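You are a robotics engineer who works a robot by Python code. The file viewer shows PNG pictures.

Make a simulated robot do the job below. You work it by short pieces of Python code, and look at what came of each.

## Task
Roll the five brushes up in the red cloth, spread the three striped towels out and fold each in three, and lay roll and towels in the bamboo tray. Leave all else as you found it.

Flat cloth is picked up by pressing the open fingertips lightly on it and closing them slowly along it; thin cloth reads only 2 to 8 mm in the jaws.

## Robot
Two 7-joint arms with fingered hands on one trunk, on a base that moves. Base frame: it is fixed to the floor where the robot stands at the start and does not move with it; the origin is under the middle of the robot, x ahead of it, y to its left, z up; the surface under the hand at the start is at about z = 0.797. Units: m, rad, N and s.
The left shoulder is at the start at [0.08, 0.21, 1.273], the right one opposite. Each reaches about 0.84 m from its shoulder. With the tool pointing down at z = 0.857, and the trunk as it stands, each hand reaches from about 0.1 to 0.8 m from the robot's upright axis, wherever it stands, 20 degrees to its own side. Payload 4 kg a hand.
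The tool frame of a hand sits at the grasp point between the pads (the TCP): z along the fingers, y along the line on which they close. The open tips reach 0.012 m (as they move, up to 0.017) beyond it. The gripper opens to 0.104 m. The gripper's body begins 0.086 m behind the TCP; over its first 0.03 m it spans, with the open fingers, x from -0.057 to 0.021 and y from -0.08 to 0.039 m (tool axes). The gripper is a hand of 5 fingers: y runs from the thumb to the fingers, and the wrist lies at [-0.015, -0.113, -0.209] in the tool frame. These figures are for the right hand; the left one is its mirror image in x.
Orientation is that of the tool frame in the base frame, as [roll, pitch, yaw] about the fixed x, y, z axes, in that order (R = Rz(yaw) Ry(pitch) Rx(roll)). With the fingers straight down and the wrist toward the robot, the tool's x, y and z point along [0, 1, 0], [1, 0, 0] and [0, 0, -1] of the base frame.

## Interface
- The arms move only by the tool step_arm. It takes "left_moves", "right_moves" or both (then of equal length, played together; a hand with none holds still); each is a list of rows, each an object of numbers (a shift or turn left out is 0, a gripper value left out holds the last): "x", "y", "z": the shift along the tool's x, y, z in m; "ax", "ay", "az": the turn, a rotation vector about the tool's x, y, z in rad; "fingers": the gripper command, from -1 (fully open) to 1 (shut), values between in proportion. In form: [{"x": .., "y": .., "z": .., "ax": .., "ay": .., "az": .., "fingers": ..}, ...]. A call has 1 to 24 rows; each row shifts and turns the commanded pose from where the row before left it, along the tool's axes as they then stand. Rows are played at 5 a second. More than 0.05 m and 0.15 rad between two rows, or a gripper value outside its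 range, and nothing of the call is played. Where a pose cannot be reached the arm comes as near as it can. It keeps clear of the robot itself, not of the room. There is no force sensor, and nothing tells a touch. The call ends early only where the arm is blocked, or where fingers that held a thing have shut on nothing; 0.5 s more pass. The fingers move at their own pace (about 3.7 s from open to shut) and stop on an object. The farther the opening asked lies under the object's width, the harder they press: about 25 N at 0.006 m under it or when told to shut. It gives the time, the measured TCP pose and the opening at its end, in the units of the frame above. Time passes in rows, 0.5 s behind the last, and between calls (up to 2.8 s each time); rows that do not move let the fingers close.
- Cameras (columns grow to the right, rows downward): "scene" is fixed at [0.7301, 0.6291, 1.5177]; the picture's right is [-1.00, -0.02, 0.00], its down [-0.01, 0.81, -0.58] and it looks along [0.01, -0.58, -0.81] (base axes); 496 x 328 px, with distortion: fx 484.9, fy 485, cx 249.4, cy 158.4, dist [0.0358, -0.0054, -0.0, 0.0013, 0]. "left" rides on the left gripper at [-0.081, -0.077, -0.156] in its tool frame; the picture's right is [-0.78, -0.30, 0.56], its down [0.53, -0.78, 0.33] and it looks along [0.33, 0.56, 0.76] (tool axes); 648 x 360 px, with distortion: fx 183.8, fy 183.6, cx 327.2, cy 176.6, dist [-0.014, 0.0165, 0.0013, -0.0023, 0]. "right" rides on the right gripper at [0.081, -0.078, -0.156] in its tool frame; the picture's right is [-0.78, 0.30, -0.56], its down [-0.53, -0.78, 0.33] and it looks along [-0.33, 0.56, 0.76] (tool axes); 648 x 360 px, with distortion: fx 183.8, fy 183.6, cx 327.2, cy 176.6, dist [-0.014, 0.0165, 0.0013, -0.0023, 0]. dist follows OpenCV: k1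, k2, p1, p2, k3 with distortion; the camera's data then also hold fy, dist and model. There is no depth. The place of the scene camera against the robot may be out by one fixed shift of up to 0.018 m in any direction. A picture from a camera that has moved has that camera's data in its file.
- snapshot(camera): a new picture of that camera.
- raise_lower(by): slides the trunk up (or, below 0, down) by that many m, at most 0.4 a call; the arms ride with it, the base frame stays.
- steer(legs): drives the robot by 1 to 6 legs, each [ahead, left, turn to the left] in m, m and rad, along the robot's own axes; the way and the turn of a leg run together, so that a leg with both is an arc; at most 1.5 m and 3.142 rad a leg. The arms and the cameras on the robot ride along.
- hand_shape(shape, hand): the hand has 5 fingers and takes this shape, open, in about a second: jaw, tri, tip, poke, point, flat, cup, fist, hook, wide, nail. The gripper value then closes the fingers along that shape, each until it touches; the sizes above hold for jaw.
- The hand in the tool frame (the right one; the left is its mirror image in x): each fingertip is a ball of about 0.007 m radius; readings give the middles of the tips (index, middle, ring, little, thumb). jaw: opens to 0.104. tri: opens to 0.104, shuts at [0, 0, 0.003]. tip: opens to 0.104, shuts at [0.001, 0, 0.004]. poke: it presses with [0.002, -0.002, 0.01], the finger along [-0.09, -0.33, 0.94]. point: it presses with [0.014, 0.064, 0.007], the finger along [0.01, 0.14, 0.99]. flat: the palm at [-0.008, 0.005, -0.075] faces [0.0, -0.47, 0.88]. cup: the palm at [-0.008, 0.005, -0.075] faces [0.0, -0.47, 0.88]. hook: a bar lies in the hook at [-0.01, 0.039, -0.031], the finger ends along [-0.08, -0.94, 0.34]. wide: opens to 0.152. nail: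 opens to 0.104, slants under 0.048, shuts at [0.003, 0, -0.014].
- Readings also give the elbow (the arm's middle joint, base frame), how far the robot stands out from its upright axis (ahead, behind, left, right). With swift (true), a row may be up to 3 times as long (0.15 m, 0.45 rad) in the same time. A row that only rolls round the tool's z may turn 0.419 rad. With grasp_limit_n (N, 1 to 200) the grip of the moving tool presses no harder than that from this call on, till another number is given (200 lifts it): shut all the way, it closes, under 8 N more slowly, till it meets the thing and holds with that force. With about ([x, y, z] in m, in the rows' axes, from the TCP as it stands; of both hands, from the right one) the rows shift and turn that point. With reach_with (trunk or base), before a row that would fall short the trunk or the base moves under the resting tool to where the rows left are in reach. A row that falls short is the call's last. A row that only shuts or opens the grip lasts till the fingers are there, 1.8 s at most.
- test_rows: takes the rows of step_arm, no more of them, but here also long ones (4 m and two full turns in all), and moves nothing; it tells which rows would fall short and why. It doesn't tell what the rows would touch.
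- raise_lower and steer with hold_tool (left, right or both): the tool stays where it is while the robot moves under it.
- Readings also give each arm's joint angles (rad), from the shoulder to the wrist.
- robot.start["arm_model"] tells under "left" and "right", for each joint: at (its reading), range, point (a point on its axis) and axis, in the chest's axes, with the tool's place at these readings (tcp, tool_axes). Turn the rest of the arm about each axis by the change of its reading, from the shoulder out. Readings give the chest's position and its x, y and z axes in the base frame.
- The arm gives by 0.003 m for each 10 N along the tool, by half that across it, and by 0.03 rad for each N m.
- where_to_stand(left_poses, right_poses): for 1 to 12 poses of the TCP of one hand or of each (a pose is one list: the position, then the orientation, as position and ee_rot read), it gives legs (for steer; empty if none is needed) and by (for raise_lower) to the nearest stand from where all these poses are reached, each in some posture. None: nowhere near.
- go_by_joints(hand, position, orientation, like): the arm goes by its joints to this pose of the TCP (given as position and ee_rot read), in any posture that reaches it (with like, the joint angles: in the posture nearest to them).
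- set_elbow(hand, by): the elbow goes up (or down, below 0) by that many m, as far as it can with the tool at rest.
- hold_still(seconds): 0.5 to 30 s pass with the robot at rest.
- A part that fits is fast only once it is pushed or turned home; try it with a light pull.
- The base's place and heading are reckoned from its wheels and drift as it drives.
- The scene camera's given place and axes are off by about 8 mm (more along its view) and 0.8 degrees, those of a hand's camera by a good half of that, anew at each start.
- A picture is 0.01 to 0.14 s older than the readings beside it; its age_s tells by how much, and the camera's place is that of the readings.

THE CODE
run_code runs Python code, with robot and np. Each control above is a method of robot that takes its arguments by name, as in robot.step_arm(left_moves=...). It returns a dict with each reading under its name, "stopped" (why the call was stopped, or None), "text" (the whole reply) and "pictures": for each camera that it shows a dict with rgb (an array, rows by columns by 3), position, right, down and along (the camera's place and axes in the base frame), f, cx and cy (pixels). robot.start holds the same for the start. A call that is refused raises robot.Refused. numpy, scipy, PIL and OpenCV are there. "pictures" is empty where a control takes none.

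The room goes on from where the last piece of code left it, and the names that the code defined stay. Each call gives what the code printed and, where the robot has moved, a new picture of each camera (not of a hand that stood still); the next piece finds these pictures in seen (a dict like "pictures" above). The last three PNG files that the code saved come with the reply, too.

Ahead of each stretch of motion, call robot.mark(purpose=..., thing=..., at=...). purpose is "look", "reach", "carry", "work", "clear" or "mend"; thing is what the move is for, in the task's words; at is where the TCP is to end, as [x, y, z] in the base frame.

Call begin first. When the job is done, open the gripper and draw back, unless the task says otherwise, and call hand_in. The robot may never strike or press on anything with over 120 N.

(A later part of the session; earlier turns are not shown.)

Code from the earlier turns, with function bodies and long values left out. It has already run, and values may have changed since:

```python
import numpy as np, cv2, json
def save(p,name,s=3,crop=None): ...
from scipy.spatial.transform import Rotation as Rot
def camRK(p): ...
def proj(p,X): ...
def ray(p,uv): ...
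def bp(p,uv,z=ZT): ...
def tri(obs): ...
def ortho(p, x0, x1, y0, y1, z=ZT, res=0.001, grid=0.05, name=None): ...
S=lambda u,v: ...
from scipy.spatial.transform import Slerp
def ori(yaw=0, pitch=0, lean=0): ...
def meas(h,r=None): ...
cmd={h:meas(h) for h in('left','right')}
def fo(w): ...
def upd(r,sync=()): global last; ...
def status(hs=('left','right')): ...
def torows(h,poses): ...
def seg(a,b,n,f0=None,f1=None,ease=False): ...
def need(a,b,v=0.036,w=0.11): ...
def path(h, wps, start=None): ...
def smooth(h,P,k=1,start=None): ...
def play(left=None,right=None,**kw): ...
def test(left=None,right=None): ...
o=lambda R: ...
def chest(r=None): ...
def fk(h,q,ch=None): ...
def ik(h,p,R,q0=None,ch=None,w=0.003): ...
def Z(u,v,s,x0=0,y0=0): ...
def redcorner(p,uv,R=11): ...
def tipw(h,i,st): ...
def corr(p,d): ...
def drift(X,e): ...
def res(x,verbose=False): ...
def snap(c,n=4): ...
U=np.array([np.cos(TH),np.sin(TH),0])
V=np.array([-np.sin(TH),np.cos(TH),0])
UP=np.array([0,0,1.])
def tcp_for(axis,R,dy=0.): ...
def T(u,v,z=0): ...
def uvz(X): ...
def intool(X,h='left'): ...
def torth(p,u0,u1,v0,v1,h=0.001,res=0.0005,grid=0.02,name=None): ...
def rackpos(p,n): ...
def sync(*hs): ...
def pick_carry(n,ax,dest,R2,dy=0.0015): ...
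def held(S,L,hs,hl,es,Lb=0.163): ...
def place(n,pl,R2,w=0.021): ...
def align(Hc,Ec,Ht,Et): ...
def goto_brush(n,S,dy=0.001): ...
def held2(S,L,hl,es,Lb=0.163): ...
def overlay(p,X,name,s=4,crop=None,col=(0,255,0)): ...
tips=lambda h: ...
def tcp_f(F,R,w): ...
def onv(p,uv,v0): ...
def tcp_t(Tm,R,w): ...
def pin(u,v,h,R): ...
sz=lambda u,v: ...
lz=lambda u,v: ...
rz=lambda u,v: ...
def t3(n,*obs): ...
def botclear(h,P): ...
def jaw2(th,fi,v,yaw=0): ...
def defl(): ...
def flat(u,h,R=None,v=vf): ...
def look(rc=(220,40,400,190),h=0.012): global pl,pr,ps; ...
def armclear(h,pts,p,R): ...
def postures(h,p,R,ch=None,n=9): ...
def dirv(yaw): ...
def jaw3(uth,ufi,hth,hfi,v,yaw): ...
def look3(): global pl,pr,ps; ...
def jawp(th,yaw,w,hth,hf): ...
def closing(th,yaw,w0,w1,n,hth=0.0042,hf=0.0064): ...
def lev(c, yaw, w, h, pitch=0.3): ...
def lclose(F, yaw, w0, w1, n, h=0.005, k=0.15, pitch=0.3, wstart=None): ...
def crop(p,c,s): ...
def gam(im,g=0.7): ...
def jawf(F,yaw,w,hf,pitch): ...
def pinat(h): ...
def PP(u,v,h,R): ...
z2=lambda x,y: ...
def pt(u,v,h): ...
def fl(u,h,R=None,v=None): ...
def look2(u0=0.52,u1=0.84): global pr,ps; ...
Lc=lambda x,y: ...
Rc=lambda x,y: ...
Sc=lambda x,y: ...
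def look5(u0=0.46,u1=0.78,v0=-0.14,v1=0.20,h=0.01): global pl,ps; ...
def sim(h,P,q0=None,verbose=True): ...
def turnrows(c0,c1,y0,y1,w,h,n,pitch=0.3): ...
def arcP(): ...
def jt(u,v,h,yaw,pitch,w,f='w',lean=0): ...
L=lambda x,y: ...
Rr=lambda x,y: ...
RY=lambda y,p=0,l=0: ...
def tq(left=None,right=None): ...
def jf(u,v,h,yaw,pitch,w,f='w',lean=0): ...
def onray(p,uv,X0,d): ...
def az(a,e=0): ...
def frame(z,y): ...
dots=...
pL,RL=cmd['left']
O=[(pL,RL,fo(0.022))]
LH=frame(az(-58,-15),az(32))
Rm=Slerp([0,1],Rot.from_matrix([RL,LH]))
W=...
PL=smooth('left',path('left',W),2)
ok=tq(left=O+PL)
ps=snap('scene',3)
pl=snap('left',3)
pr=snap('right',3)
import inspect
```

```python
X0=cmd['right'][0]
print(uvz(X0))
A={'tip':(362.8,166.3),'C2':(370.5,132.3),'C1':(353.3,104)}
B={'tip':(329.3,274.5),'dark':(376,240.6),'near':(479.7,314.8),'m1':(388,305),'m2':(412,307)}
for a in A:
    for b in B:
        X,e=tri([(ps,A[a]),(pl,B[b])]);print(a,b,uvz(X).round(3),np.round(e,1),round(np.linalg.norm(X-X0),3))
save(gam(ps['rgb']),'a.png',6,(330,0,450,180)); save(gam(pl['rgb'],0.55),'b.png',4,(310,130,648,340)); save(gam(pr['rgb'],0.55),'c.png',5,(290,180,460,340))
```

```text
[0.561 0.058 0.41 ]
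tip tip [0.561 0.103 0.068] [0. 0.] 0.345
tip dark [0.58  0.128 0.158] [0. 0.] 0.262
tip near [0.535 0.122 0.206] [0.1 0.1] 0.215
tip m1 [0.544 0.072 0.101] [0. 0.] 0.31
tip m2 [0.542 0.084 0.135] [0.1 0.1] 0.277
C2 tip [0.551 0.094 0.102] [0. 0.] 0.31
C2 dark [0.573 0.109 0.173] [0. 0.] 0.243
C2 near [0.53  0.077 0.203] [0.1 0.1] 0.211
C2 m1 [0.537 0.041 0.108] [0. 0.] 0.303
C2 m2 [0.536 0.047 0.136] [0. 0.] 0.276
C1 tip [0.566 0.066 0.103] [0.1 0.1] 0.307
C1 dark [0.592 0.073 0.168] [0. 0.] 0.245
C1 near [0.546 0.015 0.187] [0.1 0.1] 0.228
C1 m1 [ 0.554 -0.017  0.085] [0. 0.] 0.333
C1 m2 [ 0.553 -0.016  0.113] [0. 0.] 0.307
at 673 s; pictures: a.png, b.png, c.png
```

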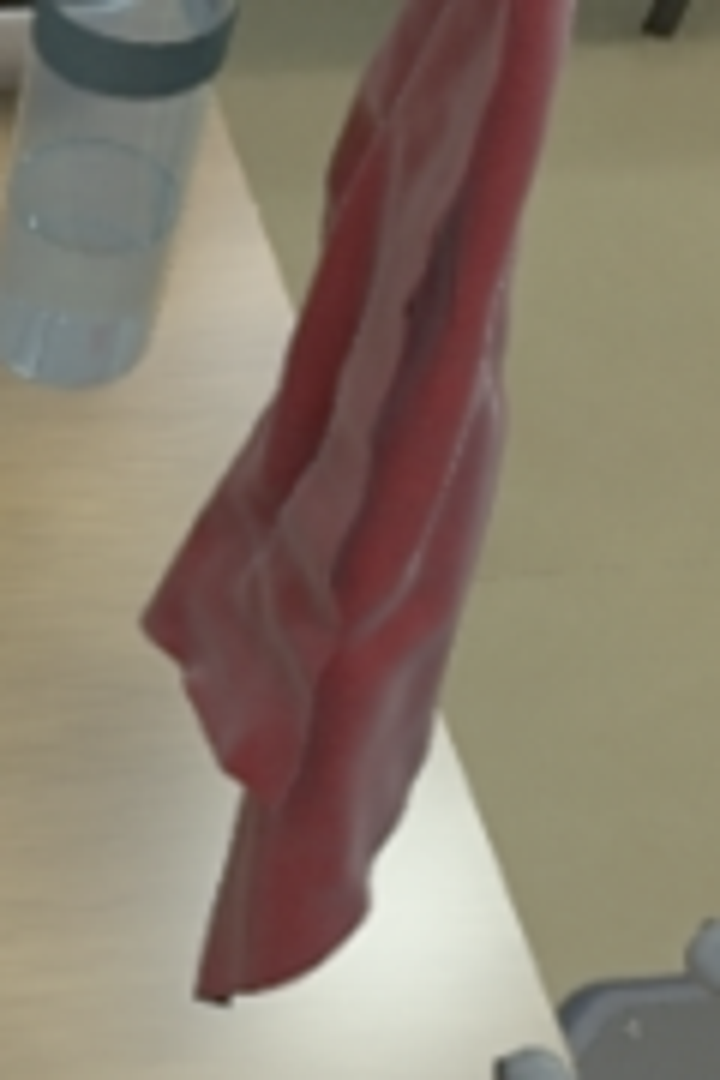

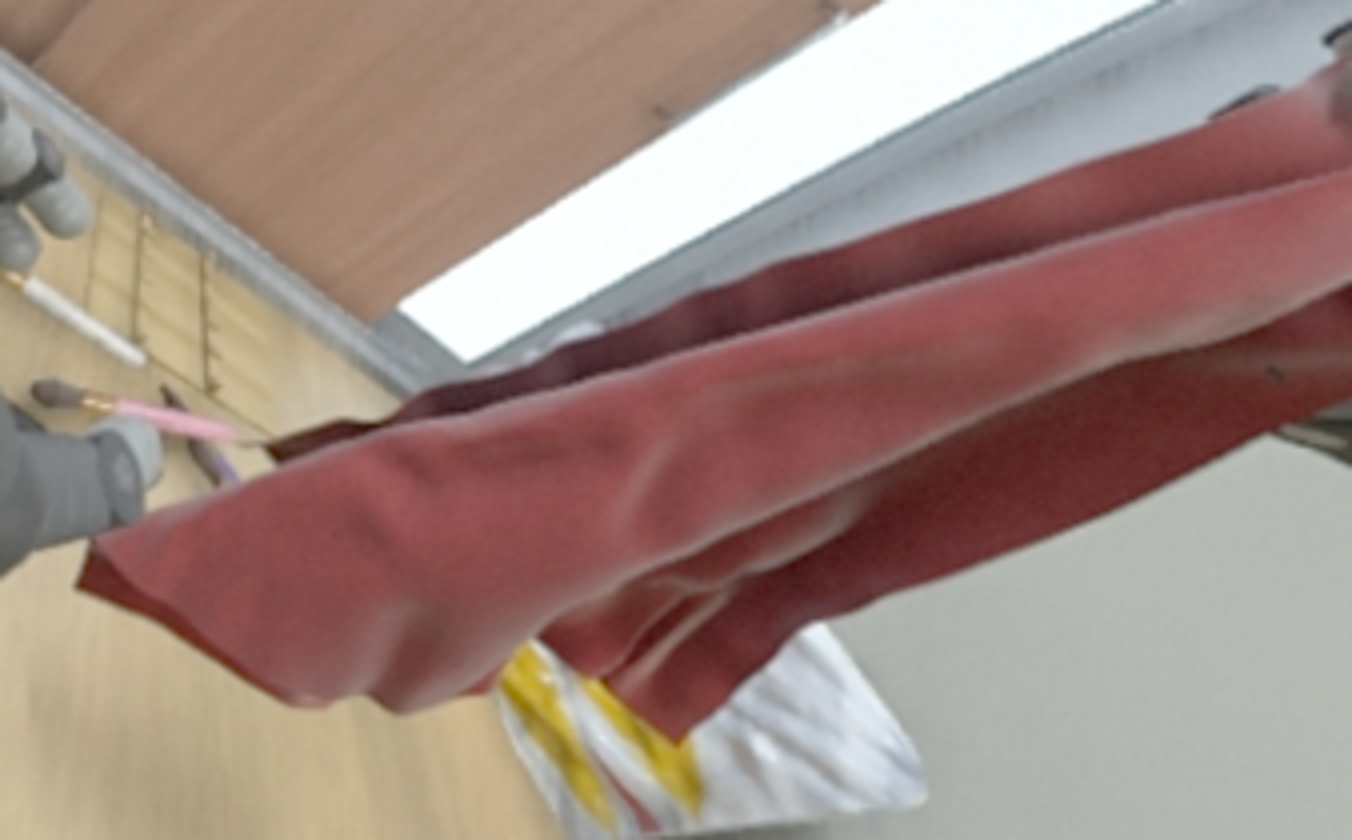

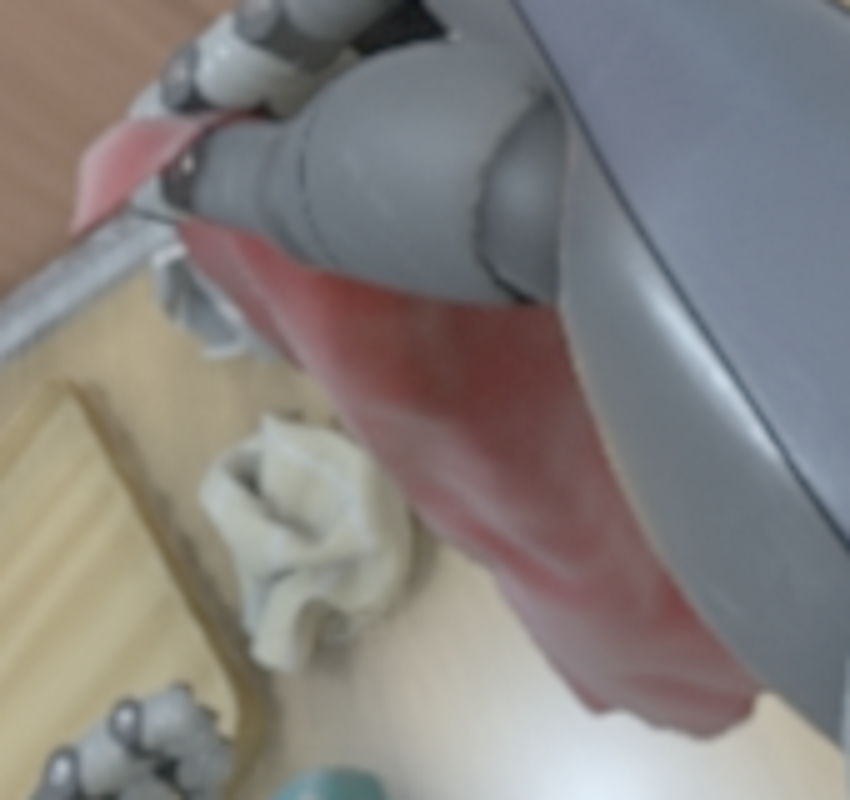

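```python
A={'tip':(362.8,166.0),'C2':(375.5,134.3),'C2b':(367,128.5),'C1':(353.3,104),'C3':(360,112)}
B={'tip':(329.3,276.5),'dark':(376.5,241),'dark2':(379.5,246),'near':(479.7,315.8),'m1':(388,305),'m2':(412,307)}
for a in A:
    for b in B:
        X,e=tri([(ps,A[a]),(pl,B[b])])
        if max(np.ravel(e))<0.012: print(a,b,uvz(X).round(3),np.round(np.array(e)*1000,1),round(np.linalg.norm(X-X0),3))
for d in (0.2,0.21,0.22,0.23,0.24,0.25,0.26,0.27):
    print(d,'near',onray(pl,B['near'],X0,d),'dark',onray(pl,B['dark'],X0,d),'C1',onray(ps,A['C1'],X0,d),'C2',onray(ps,A['C2'],X0,d))
print(uvz(pl['position']),uvz(ps['position']),uvz(pr['position']))
```

```text
tip tip [0.56  0.1   0.065] [1.2 1.2] 0.348
C2 dark [0.568 0.115 0.177] [4.6 4.6] 0.24
C2 dark2 [0.565 0.109 0.174] [7.1 7.1] 0.242
C2b dark [0.576 0.103 0.171] [1.3 1.3] 0.244
C2b dark2 [0.574 0.097 0.168] [3.9 3.9] 0.246
C1 m1 [ 0.554 -0.017  0.085] [0.9 0.9] 0.333
C3 dark [0.584 0.085 0.171] [10.1 10.1] 0.242
C3 dark2 [0.581 0.078 0.166] [7.5 7.5] 0.245
C3 m1 [0.547 0.003 0.094] [4.6 4.6] 0.321
0.2 near [0.506 0.003 0.225] dark None C1 [0.605 0.097 0.219] C2 [0.604 0.182 0.259]
0.21 near [ 0.514 -0.015  0.219] dark None C1 [0.6   0.085 0.205] C2 [0.591 0.159 0.228]
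0.22 near [ 0.52  -0.032  0.213] dark [0.525 0.153 0.215] C1 [0.595 0.075 0.193] C2 [0.583 0.144 0.209]
0.23 near [ 0.526 -0.047  0.208] dark [0.555 0.122 0.189] C1 [0.591 0.065 0.182] C2 [0.576 0.132 0.193]
0.24 near [ 0.531 -0.061  0.203] dark [0.572 0.105 0.175] C1 [0.586 0.056 0.171] C2 [0.57  0.122 0.179]
0.25 near [ 0.536 -0.074  0.199] dark [0.586 0.091 0.164] C1 [0.583 0.047 0.161] C2 [0.565 0.112 0.166]
0.26 near [ 0.541 -0.086  0.195] dark [0.598 0.08  0.154] C1 [0.579 0.039 0.151] C2 [0.56  0.103 0.154]
0.27 near [ 0.546 -0.098  0.19 ] dark [0.609 0.069 0.144] C1 [0.575 0.03  0.142] C2 [0.555 0.094 0.143]
[0.399  0.2795 0.3205] [0.7986 0.5304 0.7219] [ 0.4258 -0.0156  0.5213]
at 673 s; pictures: none, as the robot has not moved
```

```python
c,v=ray(pl,B['near']);v=v[0]/np.linalg.norm(v[0])
Xs=[c+v*t for t in np.arange(0.22,0.38,0.02)]
for X in Xs: print(uvz(X).round(3),round(np.linalg.norm(X-X0),3),np.ravel(proj(ps,X[None])).round(0),np.ravel(proj(pr,X[None])).round(0))
dots(ps,Xs,'a.png',5,(320,0,470,180)); dots(pr,Xs,'c.png',4,(290,170,520,360))
c,v=ray(ps,A['C1']);v=v[0]/np.linalg.norm(v[0])
Ys=[T(*onray(ps,A['C1'],X0,d)) for d in (0.21,0.23,0.25,0.27)]
dots(pl,Ys+[X0],'b.png',4,(310,100,648,340))
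print([np.ravel(proj(pr,X[None])).round(0) for X in Ys])
```

```text
[0.475 0.084 0.253] 0.181 [451.  74.] [413. 354.]
[0.482 0.067 0.247] 0.181 [440.  68.] [426. 341.]
[0.489 0.049 0.241] 0.184 [430.  63.] [439. 328.]
[0.496 0.031 0.235] 0.189 [420.  57.] [452. 316.]
[0.503 0.013 0.229] 0.195 [411.  52.] [464. 305.]
[ 0.51  -0.004  0.223] 0.204 [401.  48.] [476. 293.]
[ 0.516 -0.022  0.217] 0.214 [393.  43.] [487. 283.]
[ 0.523 -0.04   0.211] 0.225 [384.  39.] [499. 272.]
[array([388., 261.]), array([406., 266.]), array([423., 270.]), array([438., 274.])]
at 673 s; pictures: a.png, c.png, b.png
```

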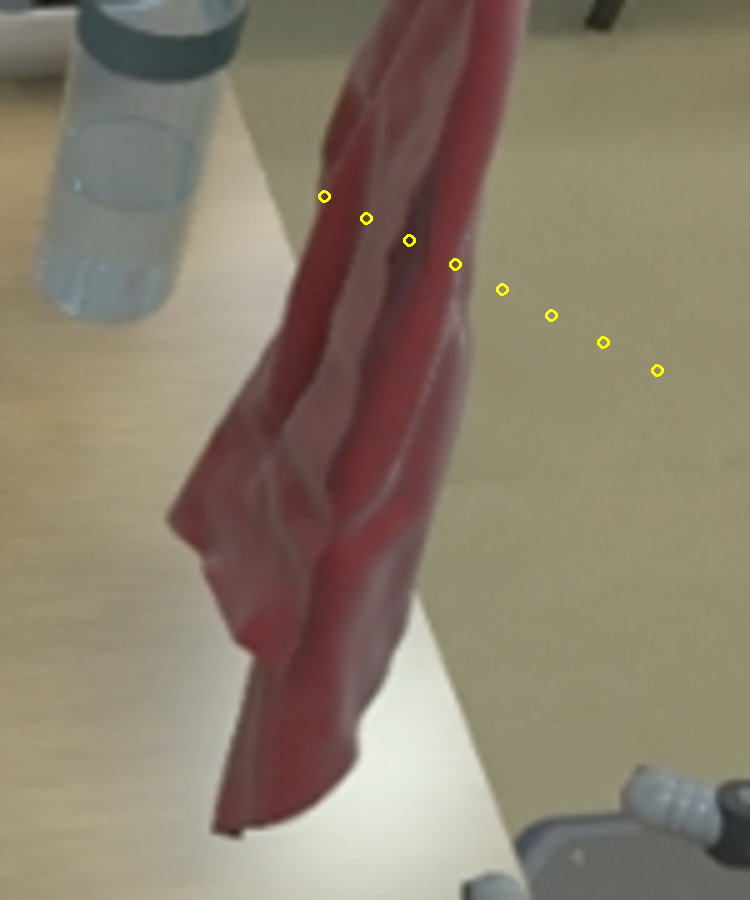

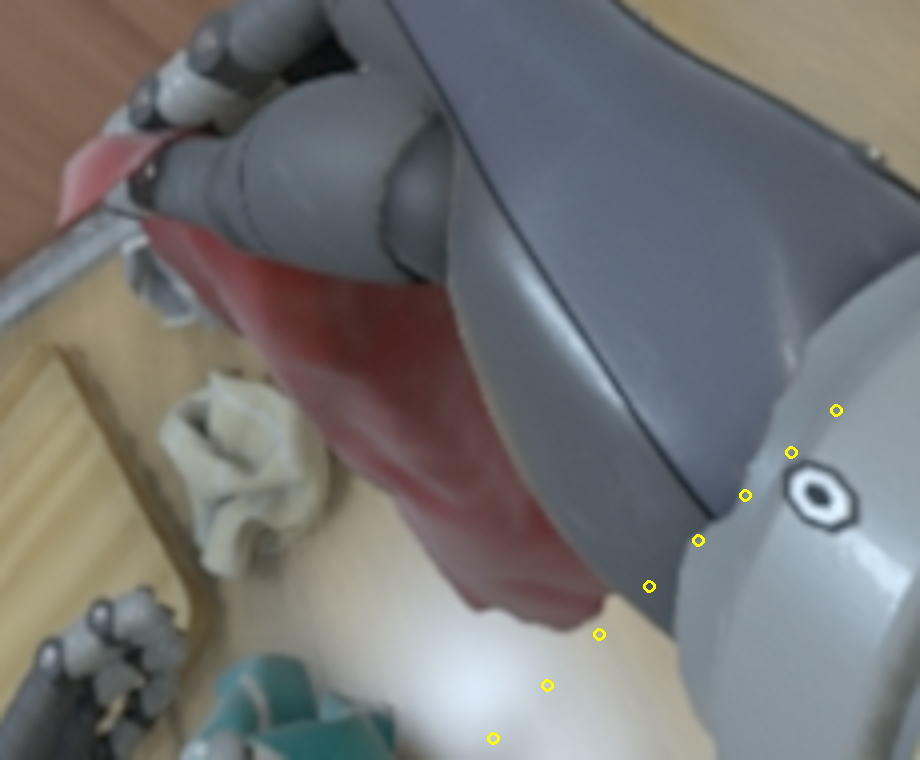

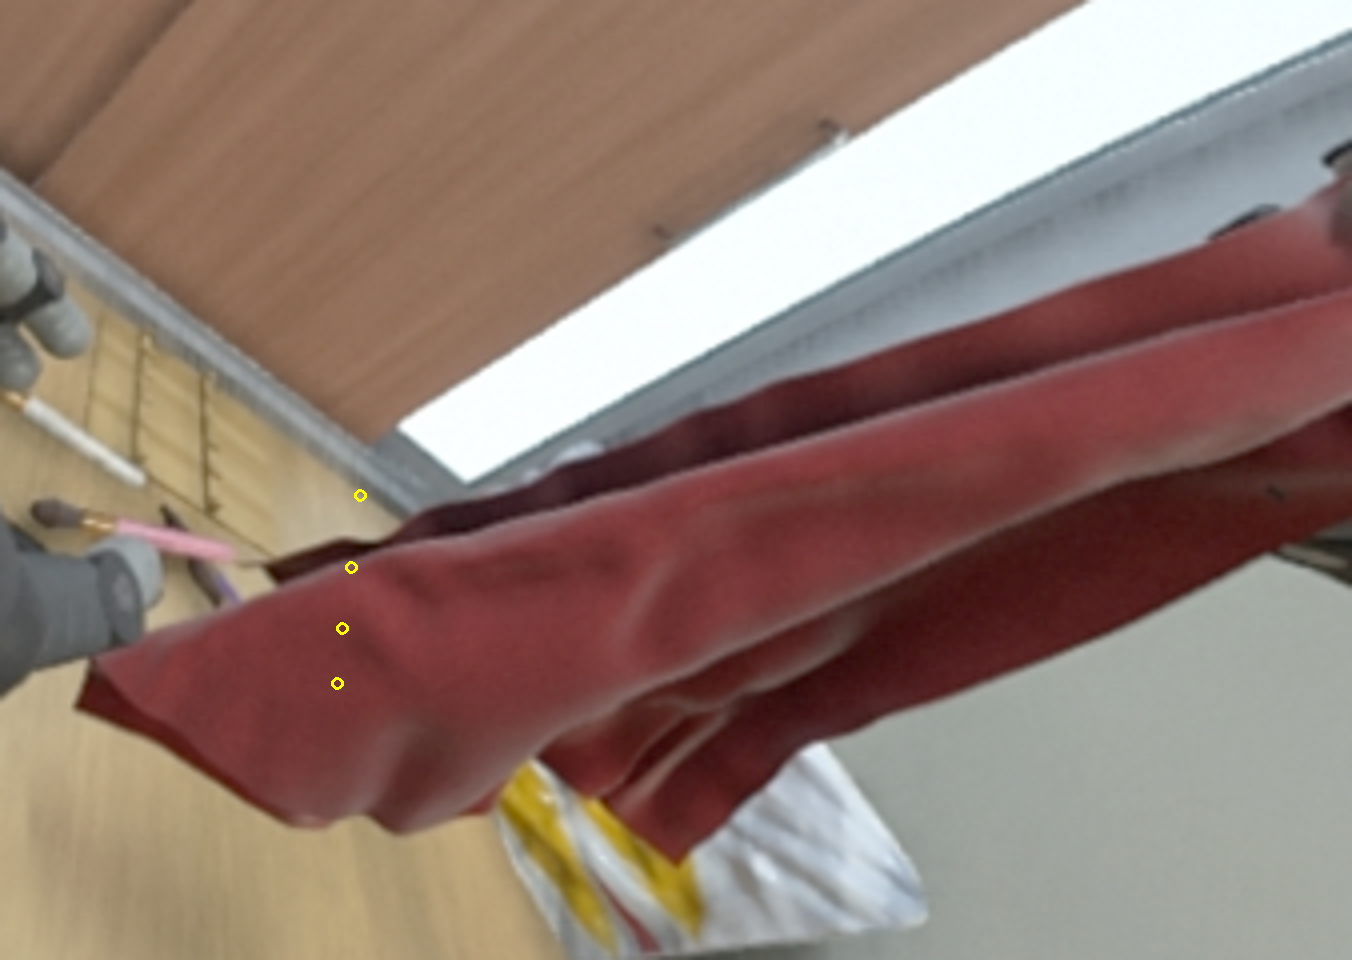

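```python
for q in [(462,300),(445,290),(516,286),(560,272)]:
    print(q,[onray(pl,q,X0,d) for d in (0.12,0.15,0.18,0.21,0.23,0.25)])
PL0=pl;X00=X0.copy()
def hs_r(a,e=-12): return frame(az(a,e),az(a-90))
def hs_l(a,e=-15): return frame(az(a,e),az(a+90))
off=T(0.513,-0.013,0.22)-X0
res=[]
for ar in (58,45,30):
  for (u,v) in ((0.60,0.10),(0.62,0.16),(0.66,0.12)):
    for al,el in ((-10,-10),(-25,-10),(-35,-10)):
        Rz=Rot.from_euler('z',ar-58,degrees=True).as_matrix()
        pr_=T(u,v,0.42);c=pr_+Rz@off
        Rl=hs_l(al,el)
        PR=path('right',[(pr_,hs_r(ar),None,12),(pr_,hs_r(ar),None,4)])
        PLl=path('left',[(c-Rl[:,2]*0.07,Rl,None,12),(c+Rl[:,2]*0.015,Rl,None,4)])
        ok,t=tq(left=PLl,right=PR);print(ar,(u,v),al,uvz(c).round(3),ok,'' if ok else t[:150])
```

```text
(462, 300) [None, None, None, array([ 0.527, -0.003,  0.212]), array([ 0.541, -0.034,  0.2  ]), array([ 0.553, -0.061,  0.19 ])]
(445, 290) [None, None, None, array([0.532, 0.019, 0.206]), array([ 0.548, -0.013,  0.192]), array([ 0.562, -0.04 ,  0.18 ])]
(516, 286) [None, array([0.523, 0.009, 0.274]), array([ 0.548, -0.046,  0.264]), array([ 0.566, -0.086,  0.257]), array([ 0.577, -0.109,  0.253]), array([ 0.587, -0.132,  0.249])]
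(560, 272) [array([ 0.531, -0.001,  0.31 ]), array([ 0.555, -0.052,  0.308]), array([ 0.572, -0.089,  0.307]), array([ 0.588, -0.122,  0.306]), array([ 0.598, -0.143,  0.305]), array([ 0.607, -0.164,  0.304])]
58 (0.6, 0.1) -10 [0.552 0.029 0.23 ] True 
58 (0.6, 0.1) -25 [0.552 0.029 0.23 ] True 
58 (0.6, 0.1) -35 [0.552 0.029 0.23 ] True 
58 (0.62, 0.16) -10 [0.572 0.089 0.23 ] True 
58 (0.62, 0.16) -25 [0.572 0.089 0.23 ] True 
58 (0.62, 0.16) -35 [0.572 0.089 0.23 ] True 
58 (0.66, 0.12) -10 [0.612 0.049 0.23 ] True 
58 (0.66, 0.12) -25 [0.612 0.049 0.23 ] True 
58 (0.66, 0.12) -35 [0.612 0.049 0.23 ] True 
45 (0.6, 0.1) -10 [0.537 0.042 0.23 ] False left hand would fall short: row 12 (row 12: the arm would meet the other arm; short by 0.011 m and 0.052 rad; another posture of the arm reaches the l
45 (0.6, 0.1) -25 [0.537 0.042 0.23 ] True 
45 (0.6, 0.1) -35 [0.537 0.042 0.23 ] True 
45 (0.62, 0.16) -10 [0.557 0.102 0.23 ] True 
45 (0.62, 0.16) -25 [0.557 0.102 0.23 ] True 
45 (0.62, 0.16) -35 [0.557 0.102 0.23 ] True 
45 (0.66, 0.12) -10 [0.597 0.062 0.23 ] True 
45 (0.66, 0.12) -25 [0.597 0.062 0.23 ] True 
45 (0.66, 0.12) -35 [0.597 0.062 0.23 ] True 
30 (0.6, 0.1) -10 [0.524 0.06  0.23 ] True 
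30 (0.6, 0.1) -25 [0.524 0.06  0.23 ] True 
30 (0.6, 0.1) -35 [0.524 0.06  0.23 ] True 
30 (0.62, 0.16) -10 [0.544 0.12  0.23 ] True 
30 (0.62, 0.16) -25 [0.544 0.12  0.23 ] True 
30 (0.62, 0.16) -35 [0.544 0.12  0.23 ] True 
30 (0.66, 0.12) -10 [0.584 0.08  0.23 ] True 
30 (0.66, 0.12) -25 [0.584 0.08  0.23 ] True 
30 (0.66, 0.12) -35 [0.584 0.08  0.23 ] True
at 674 s; pictures: scene
```

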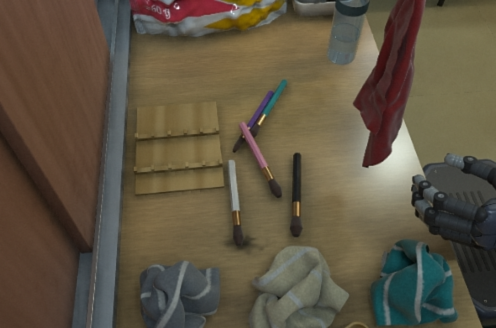

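```python
ar=28;Rz=Rot.from_euler('z',ar-58,degrees=True).as_matrix()
pr_=T(0.62,0.14,0.42);c=pr_+Rz@off;Rl=hs_l(-20,-10)
def ease(h,p,R,n,w=None,start=None):
    a=start or cmd[h];out=[];rv=Rot.from_matrix(R@a[1].T).as_rotvec()
    for i in range(1,n+1):
        s=i/n;s=0.5*s+0.5*(3*s*s-2*s**3)
        out.append((a[0]+(p-a[0])*s,Rot.from_rotvec(rv*s).as_matrix()@a[1],None if w is None else fo(w)))
    return out
PR=ease('right',pr_,hs_r(ar),12)
PLl=ease('left',c-Rl[:,2]*0.085,Rl,10,0.06)
print(tq(left=PLl,right=PR),uvz(PLl[-1][0]))
robot.mark(purpose='reach',thing='red cloth',at=list(map(float,PLl[-1][0])))
r=play(left=PLl,right=PR)
status(['left','right'])
```

```text
(True, 'every row is in reach') [0.4643 0.1311 0.2448]
left p [0.449  0.1862 1.0434] err mm [2.6 3.3 1.6] rot [-0.2 -0.2 -0.2] open 0.0582 elbow [-0.037, 0.087, 0.911] q [0.538, -0.482, -0.785, 2.429, -0.88, -0.682, 1.918]
right p [0.6005 0.2085 1.217 ] err mm [ 0.3 -0.8  0. ] rot [-0.1 -0.1 -0.1] open 0.0 elbow [0.157, 0.038, 1.084] q [-1.349, 1.325, 0.764, 1.087, -1.801, -0.988, 2.201]
t 677.4 stopped None chest [0.0378, -0.0488, 1.1705]
at 677 s; pictures: scene, right, left
```

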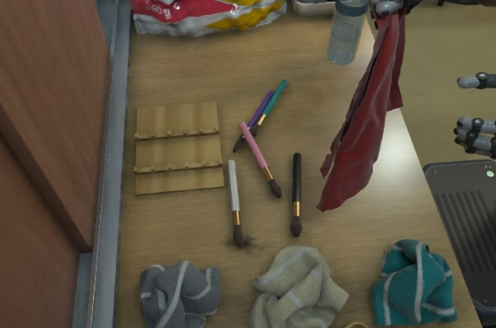

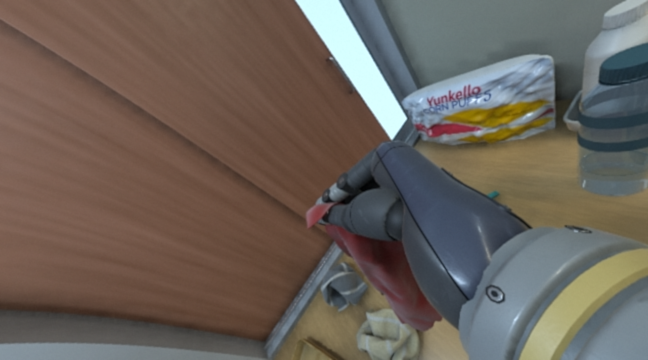

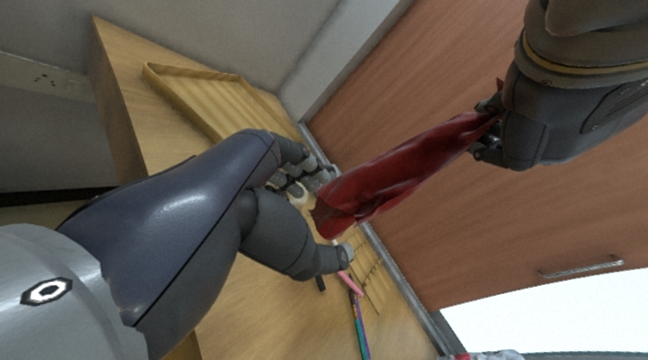

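```python
ps=snap('scene',2); pl=snap('left',2)
save(gam(ps['rgb']),'a.png',5,(300,0,496,220)); save(gam(pl['rgb'],0.55),'b.png',6,(290,90,520,280))
```

```text
at 681 s; pictures: a.png, b.png
```

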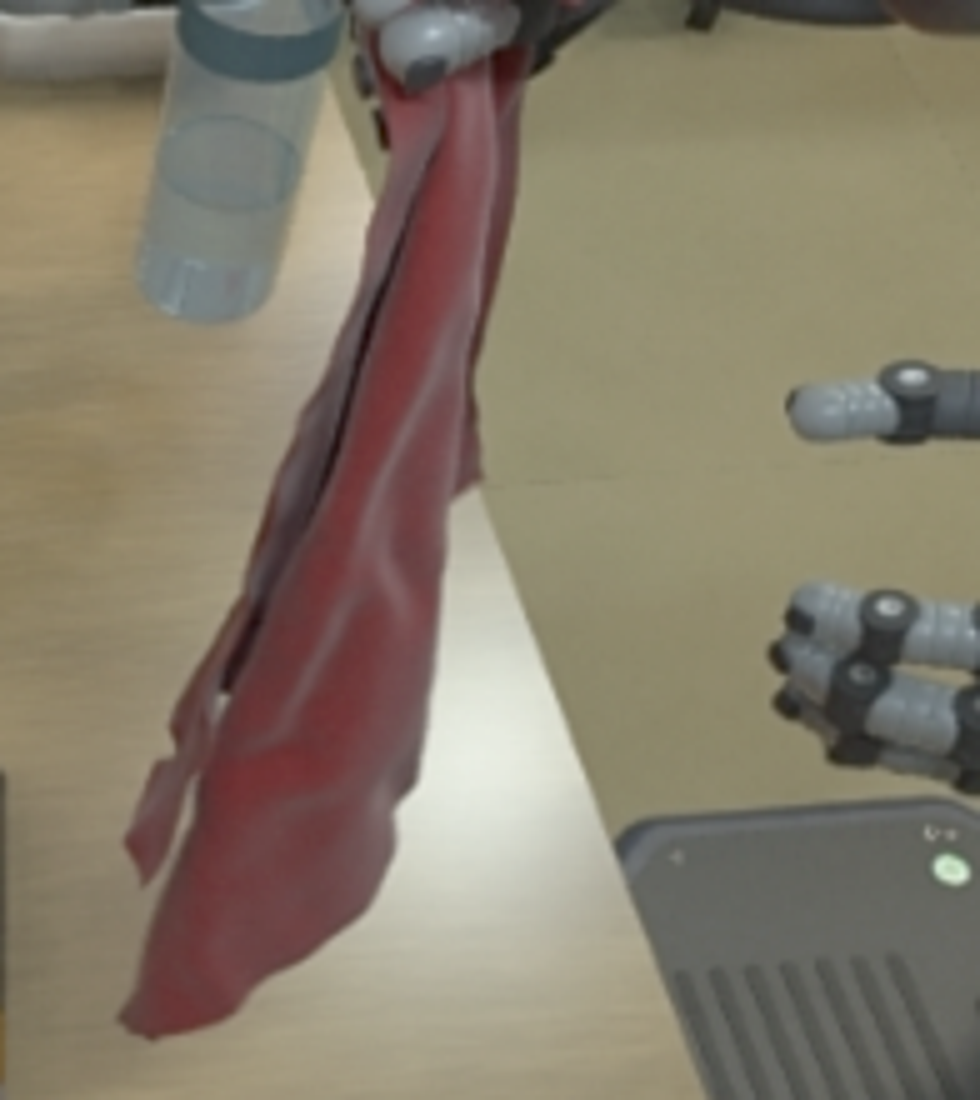

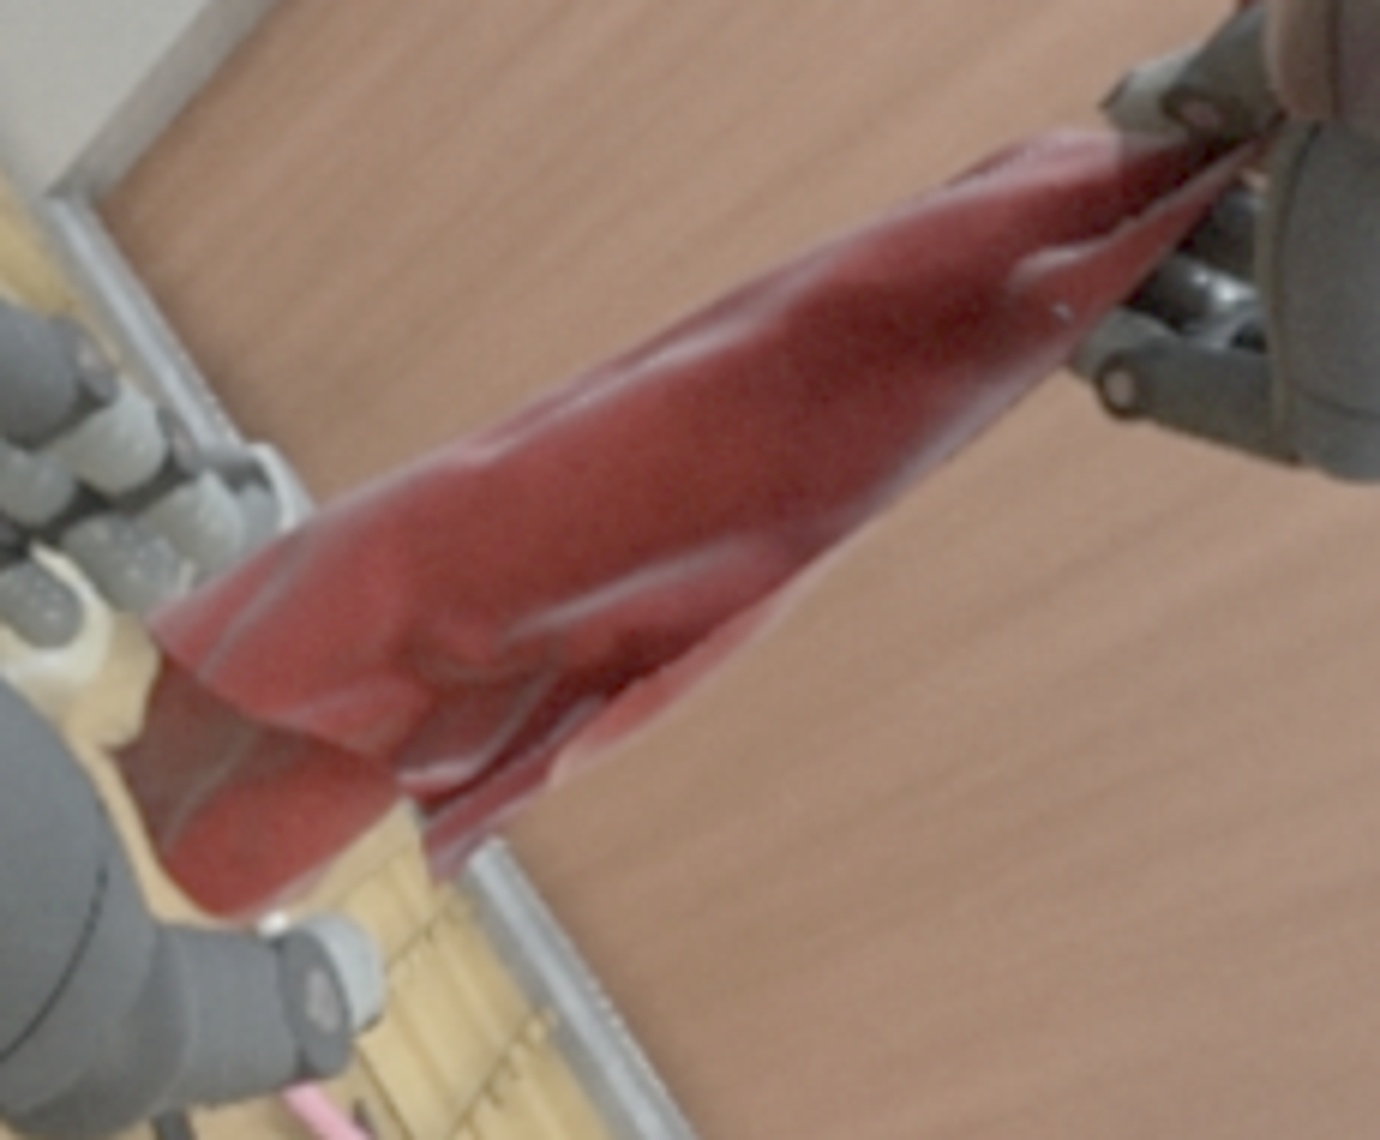

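```python
X0=cmd['right'][0]
def t3m(n,*obs):
    X,e=tri(list(obs));print(n,uvz(X).round(3),np.round(np.array(e)*1000,1));return X
t3m('corner',(ps,(396,95.5)),(pl,(382.2,219.5)))
robot.hold_still(seconds=3)
S=[];L=[]
for i in range(6):
    a=snap('scene',1);b=snap('left',1);S.append(a);L.append(b)
im=np.hstack([gam(a['rgb'])[0:220,310:430] for a in S]);save(im,'a.png',2)
im=np.vstack([np.hstack([gam(a['rgb'],0.55)[170:260,300:430] for a in L[i:i+3]]) for i in (0,3)]);save(im,'b.png',4)
```

```text
corner [0.555 0.103 0.246] [6.2 6.2]
at 688 s; pictures: scene, a.png, b.png
```

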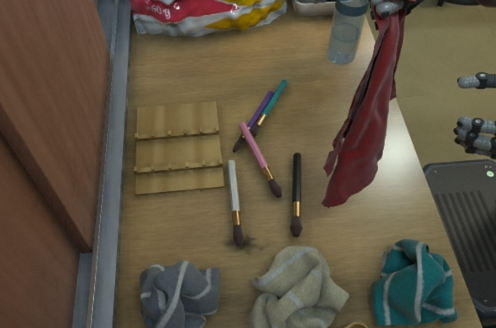

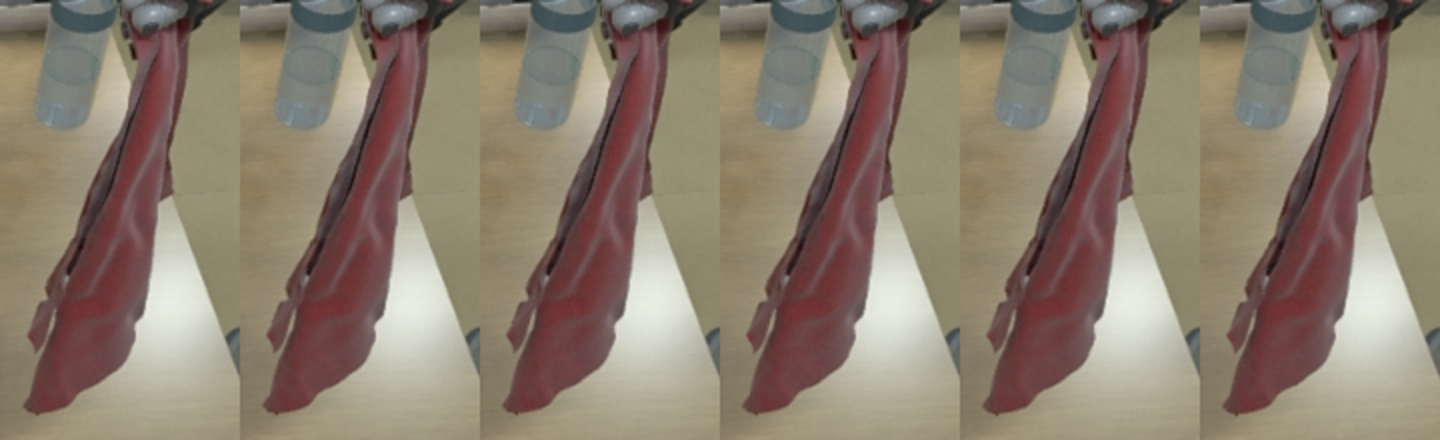

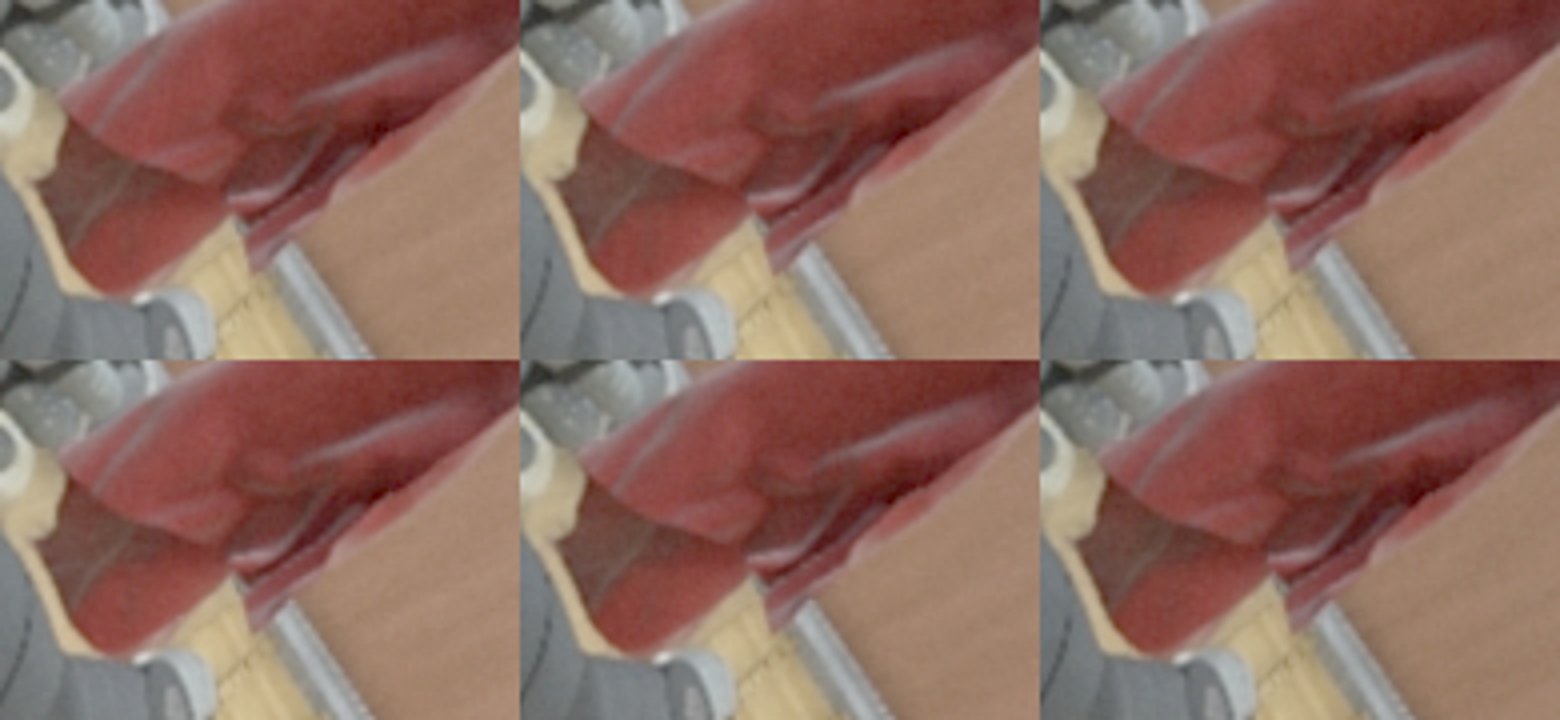

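```python
ps=snap('scene',4); pl=snap('left',4)
Ys=[T(*onray(ps,(396.3,96.6),X0,d)) for d in (0.18,0.19,0.20,0.21,0.22,0.23,0.24)]
for Y in Ys: print(uvz(Y).round(3),np.ravel(proj(pl,Y[None])).round(1))
dots(pl,Ys,'b.png',8,(300,140,450,260))
save(gam(ps['rgb']),'a.png',10,(360,40,420,130))
# earlier ray carried along with the right hand
c0,v0=ray(PL0,B['near']);v0=v0[0]/np.linalg.norm(v0[0])
for t in (0.30,0.32,0.34,0.36):
    Y=X0+Rz@(c0+v0*t-X00);print('old',uvz(Y).round(3),np.ravel(proj(ps,Y[None])).round(1),np.ravel(proj(pl,Y[None])).round(1))
```

```text
[0.559 0.118 0.252] [374.9 204.8]
[0.555 0.111 0.244] [372.2 213. ]
[0.551 0.104 0.236] [369.4 221.4]
[0.547 0.097 0.228] [366.6 229.9]
[0.543 0.09  0.22 ] [363.8 238.5]
[0.539 0.083 0.213] [361.5 247. ]
[0.535 0.076 0.205] [358.6 255.9]
old [0.547 0.131 0.239] [405.1 110.1] [358.6 203.2]
old [0.544 0.112 0.233] [402.  102.4] [362.2 218.6]
old [0.541 0.093 0.227] [399.1  95. ] [366.1 234.6]
old [0.538 0.074 0.221] [396.3  88. ] [370.1 251.3]
at 692 s; pictures: b.png, a.png
```

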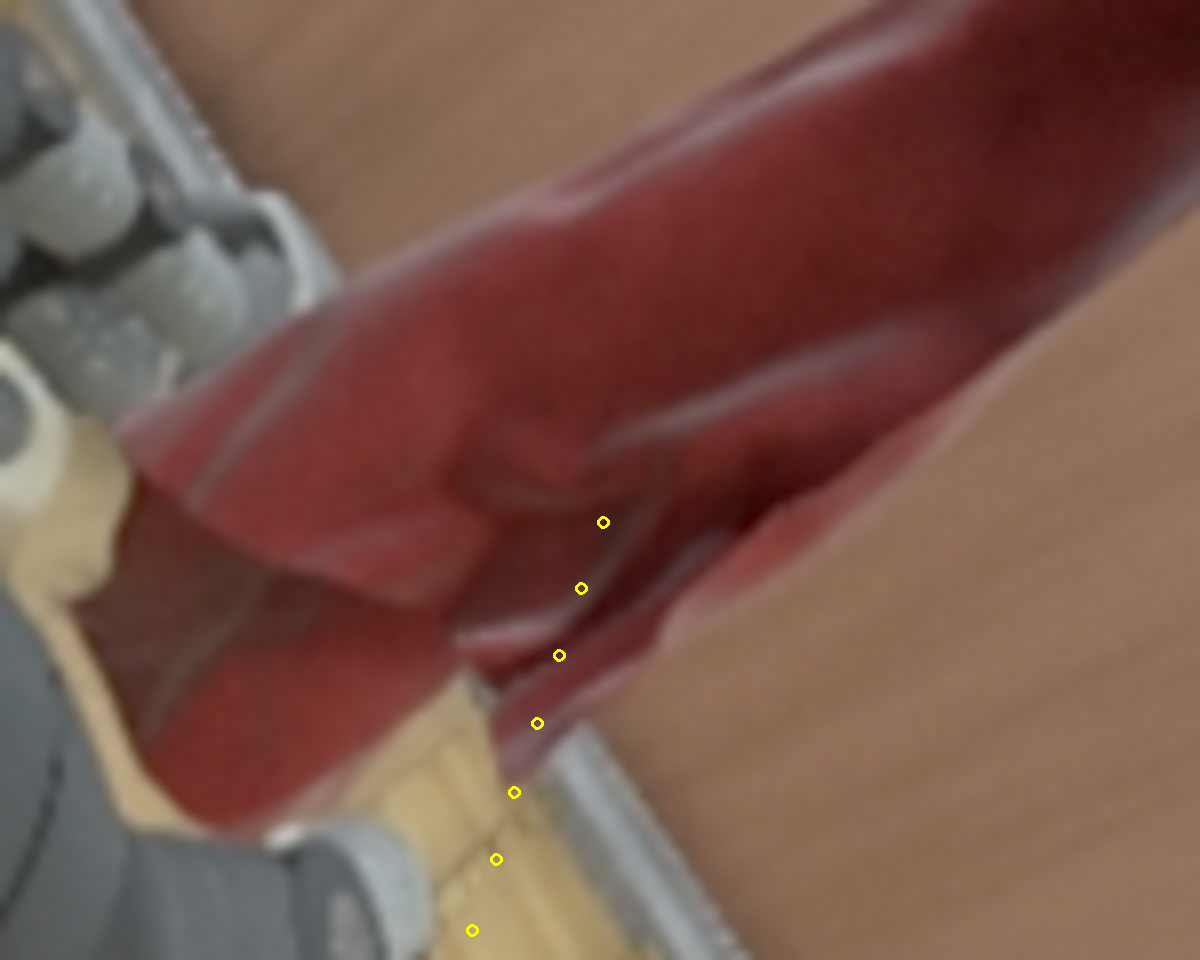

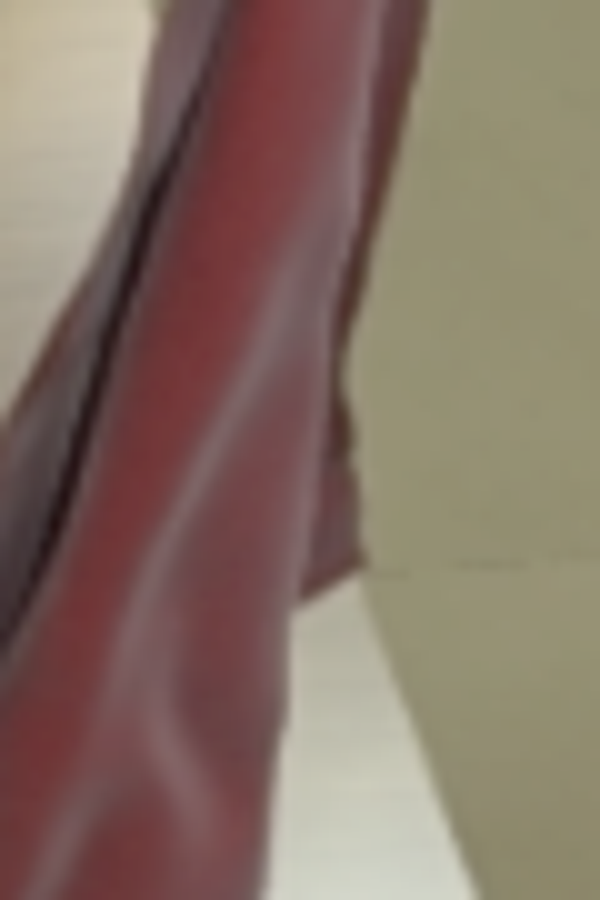

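```python
Rl=hs_l(-12,-10);g=T(0.567,0.094,0.235)
PLl=path('left',[(g-Rl[:,2]*0.05,Rl,0.05,3),(g,Rl,0.05,4)])
PLl=smooth('left',PLl,1)
ok,t=tq(left=PLl);print(ok,t)
if not ok:
    Rl=hs_l(-20,-10);PLl=smooth('left',path('left',[(g-Rl[:,2]*0.05,Rl,0.05,3),(g,Rl,0.05,4)]),1);print(tq(left=PLl))
robot.mark(purpose='reach',thing='red cloth',at=list(map(float,g)))
r=play(left=PLl+[(g,Rl,1.0),(g,Rl,1.0)],grasp_limit_n=15)
status(['left'])
ps=snap('scene',2); pl=snap('left',2)
save(gam(ps['rgb']),'a.png',5,(300,0,496,220)); save(gam(pl['rgb'],0.55),'b.png',6,(250,110,480,290))
```

```text
True every row is in reach
left p [0.5548 0.1612 1.035 ] err mm [2.1 3.6 3. ] rot [ 0.1 -0.4 -0.5] open 0.0 elbow [0.134, 0.198, 0.875] q [0.229, 0.215, -0.819, 2.016, -1.007, -1.281, 2.375]
t 700.0 stopped None chest [0.0383, -0.0487, 1.1708]
at 701 s; pictures: scene, left, a.png, b.png
```

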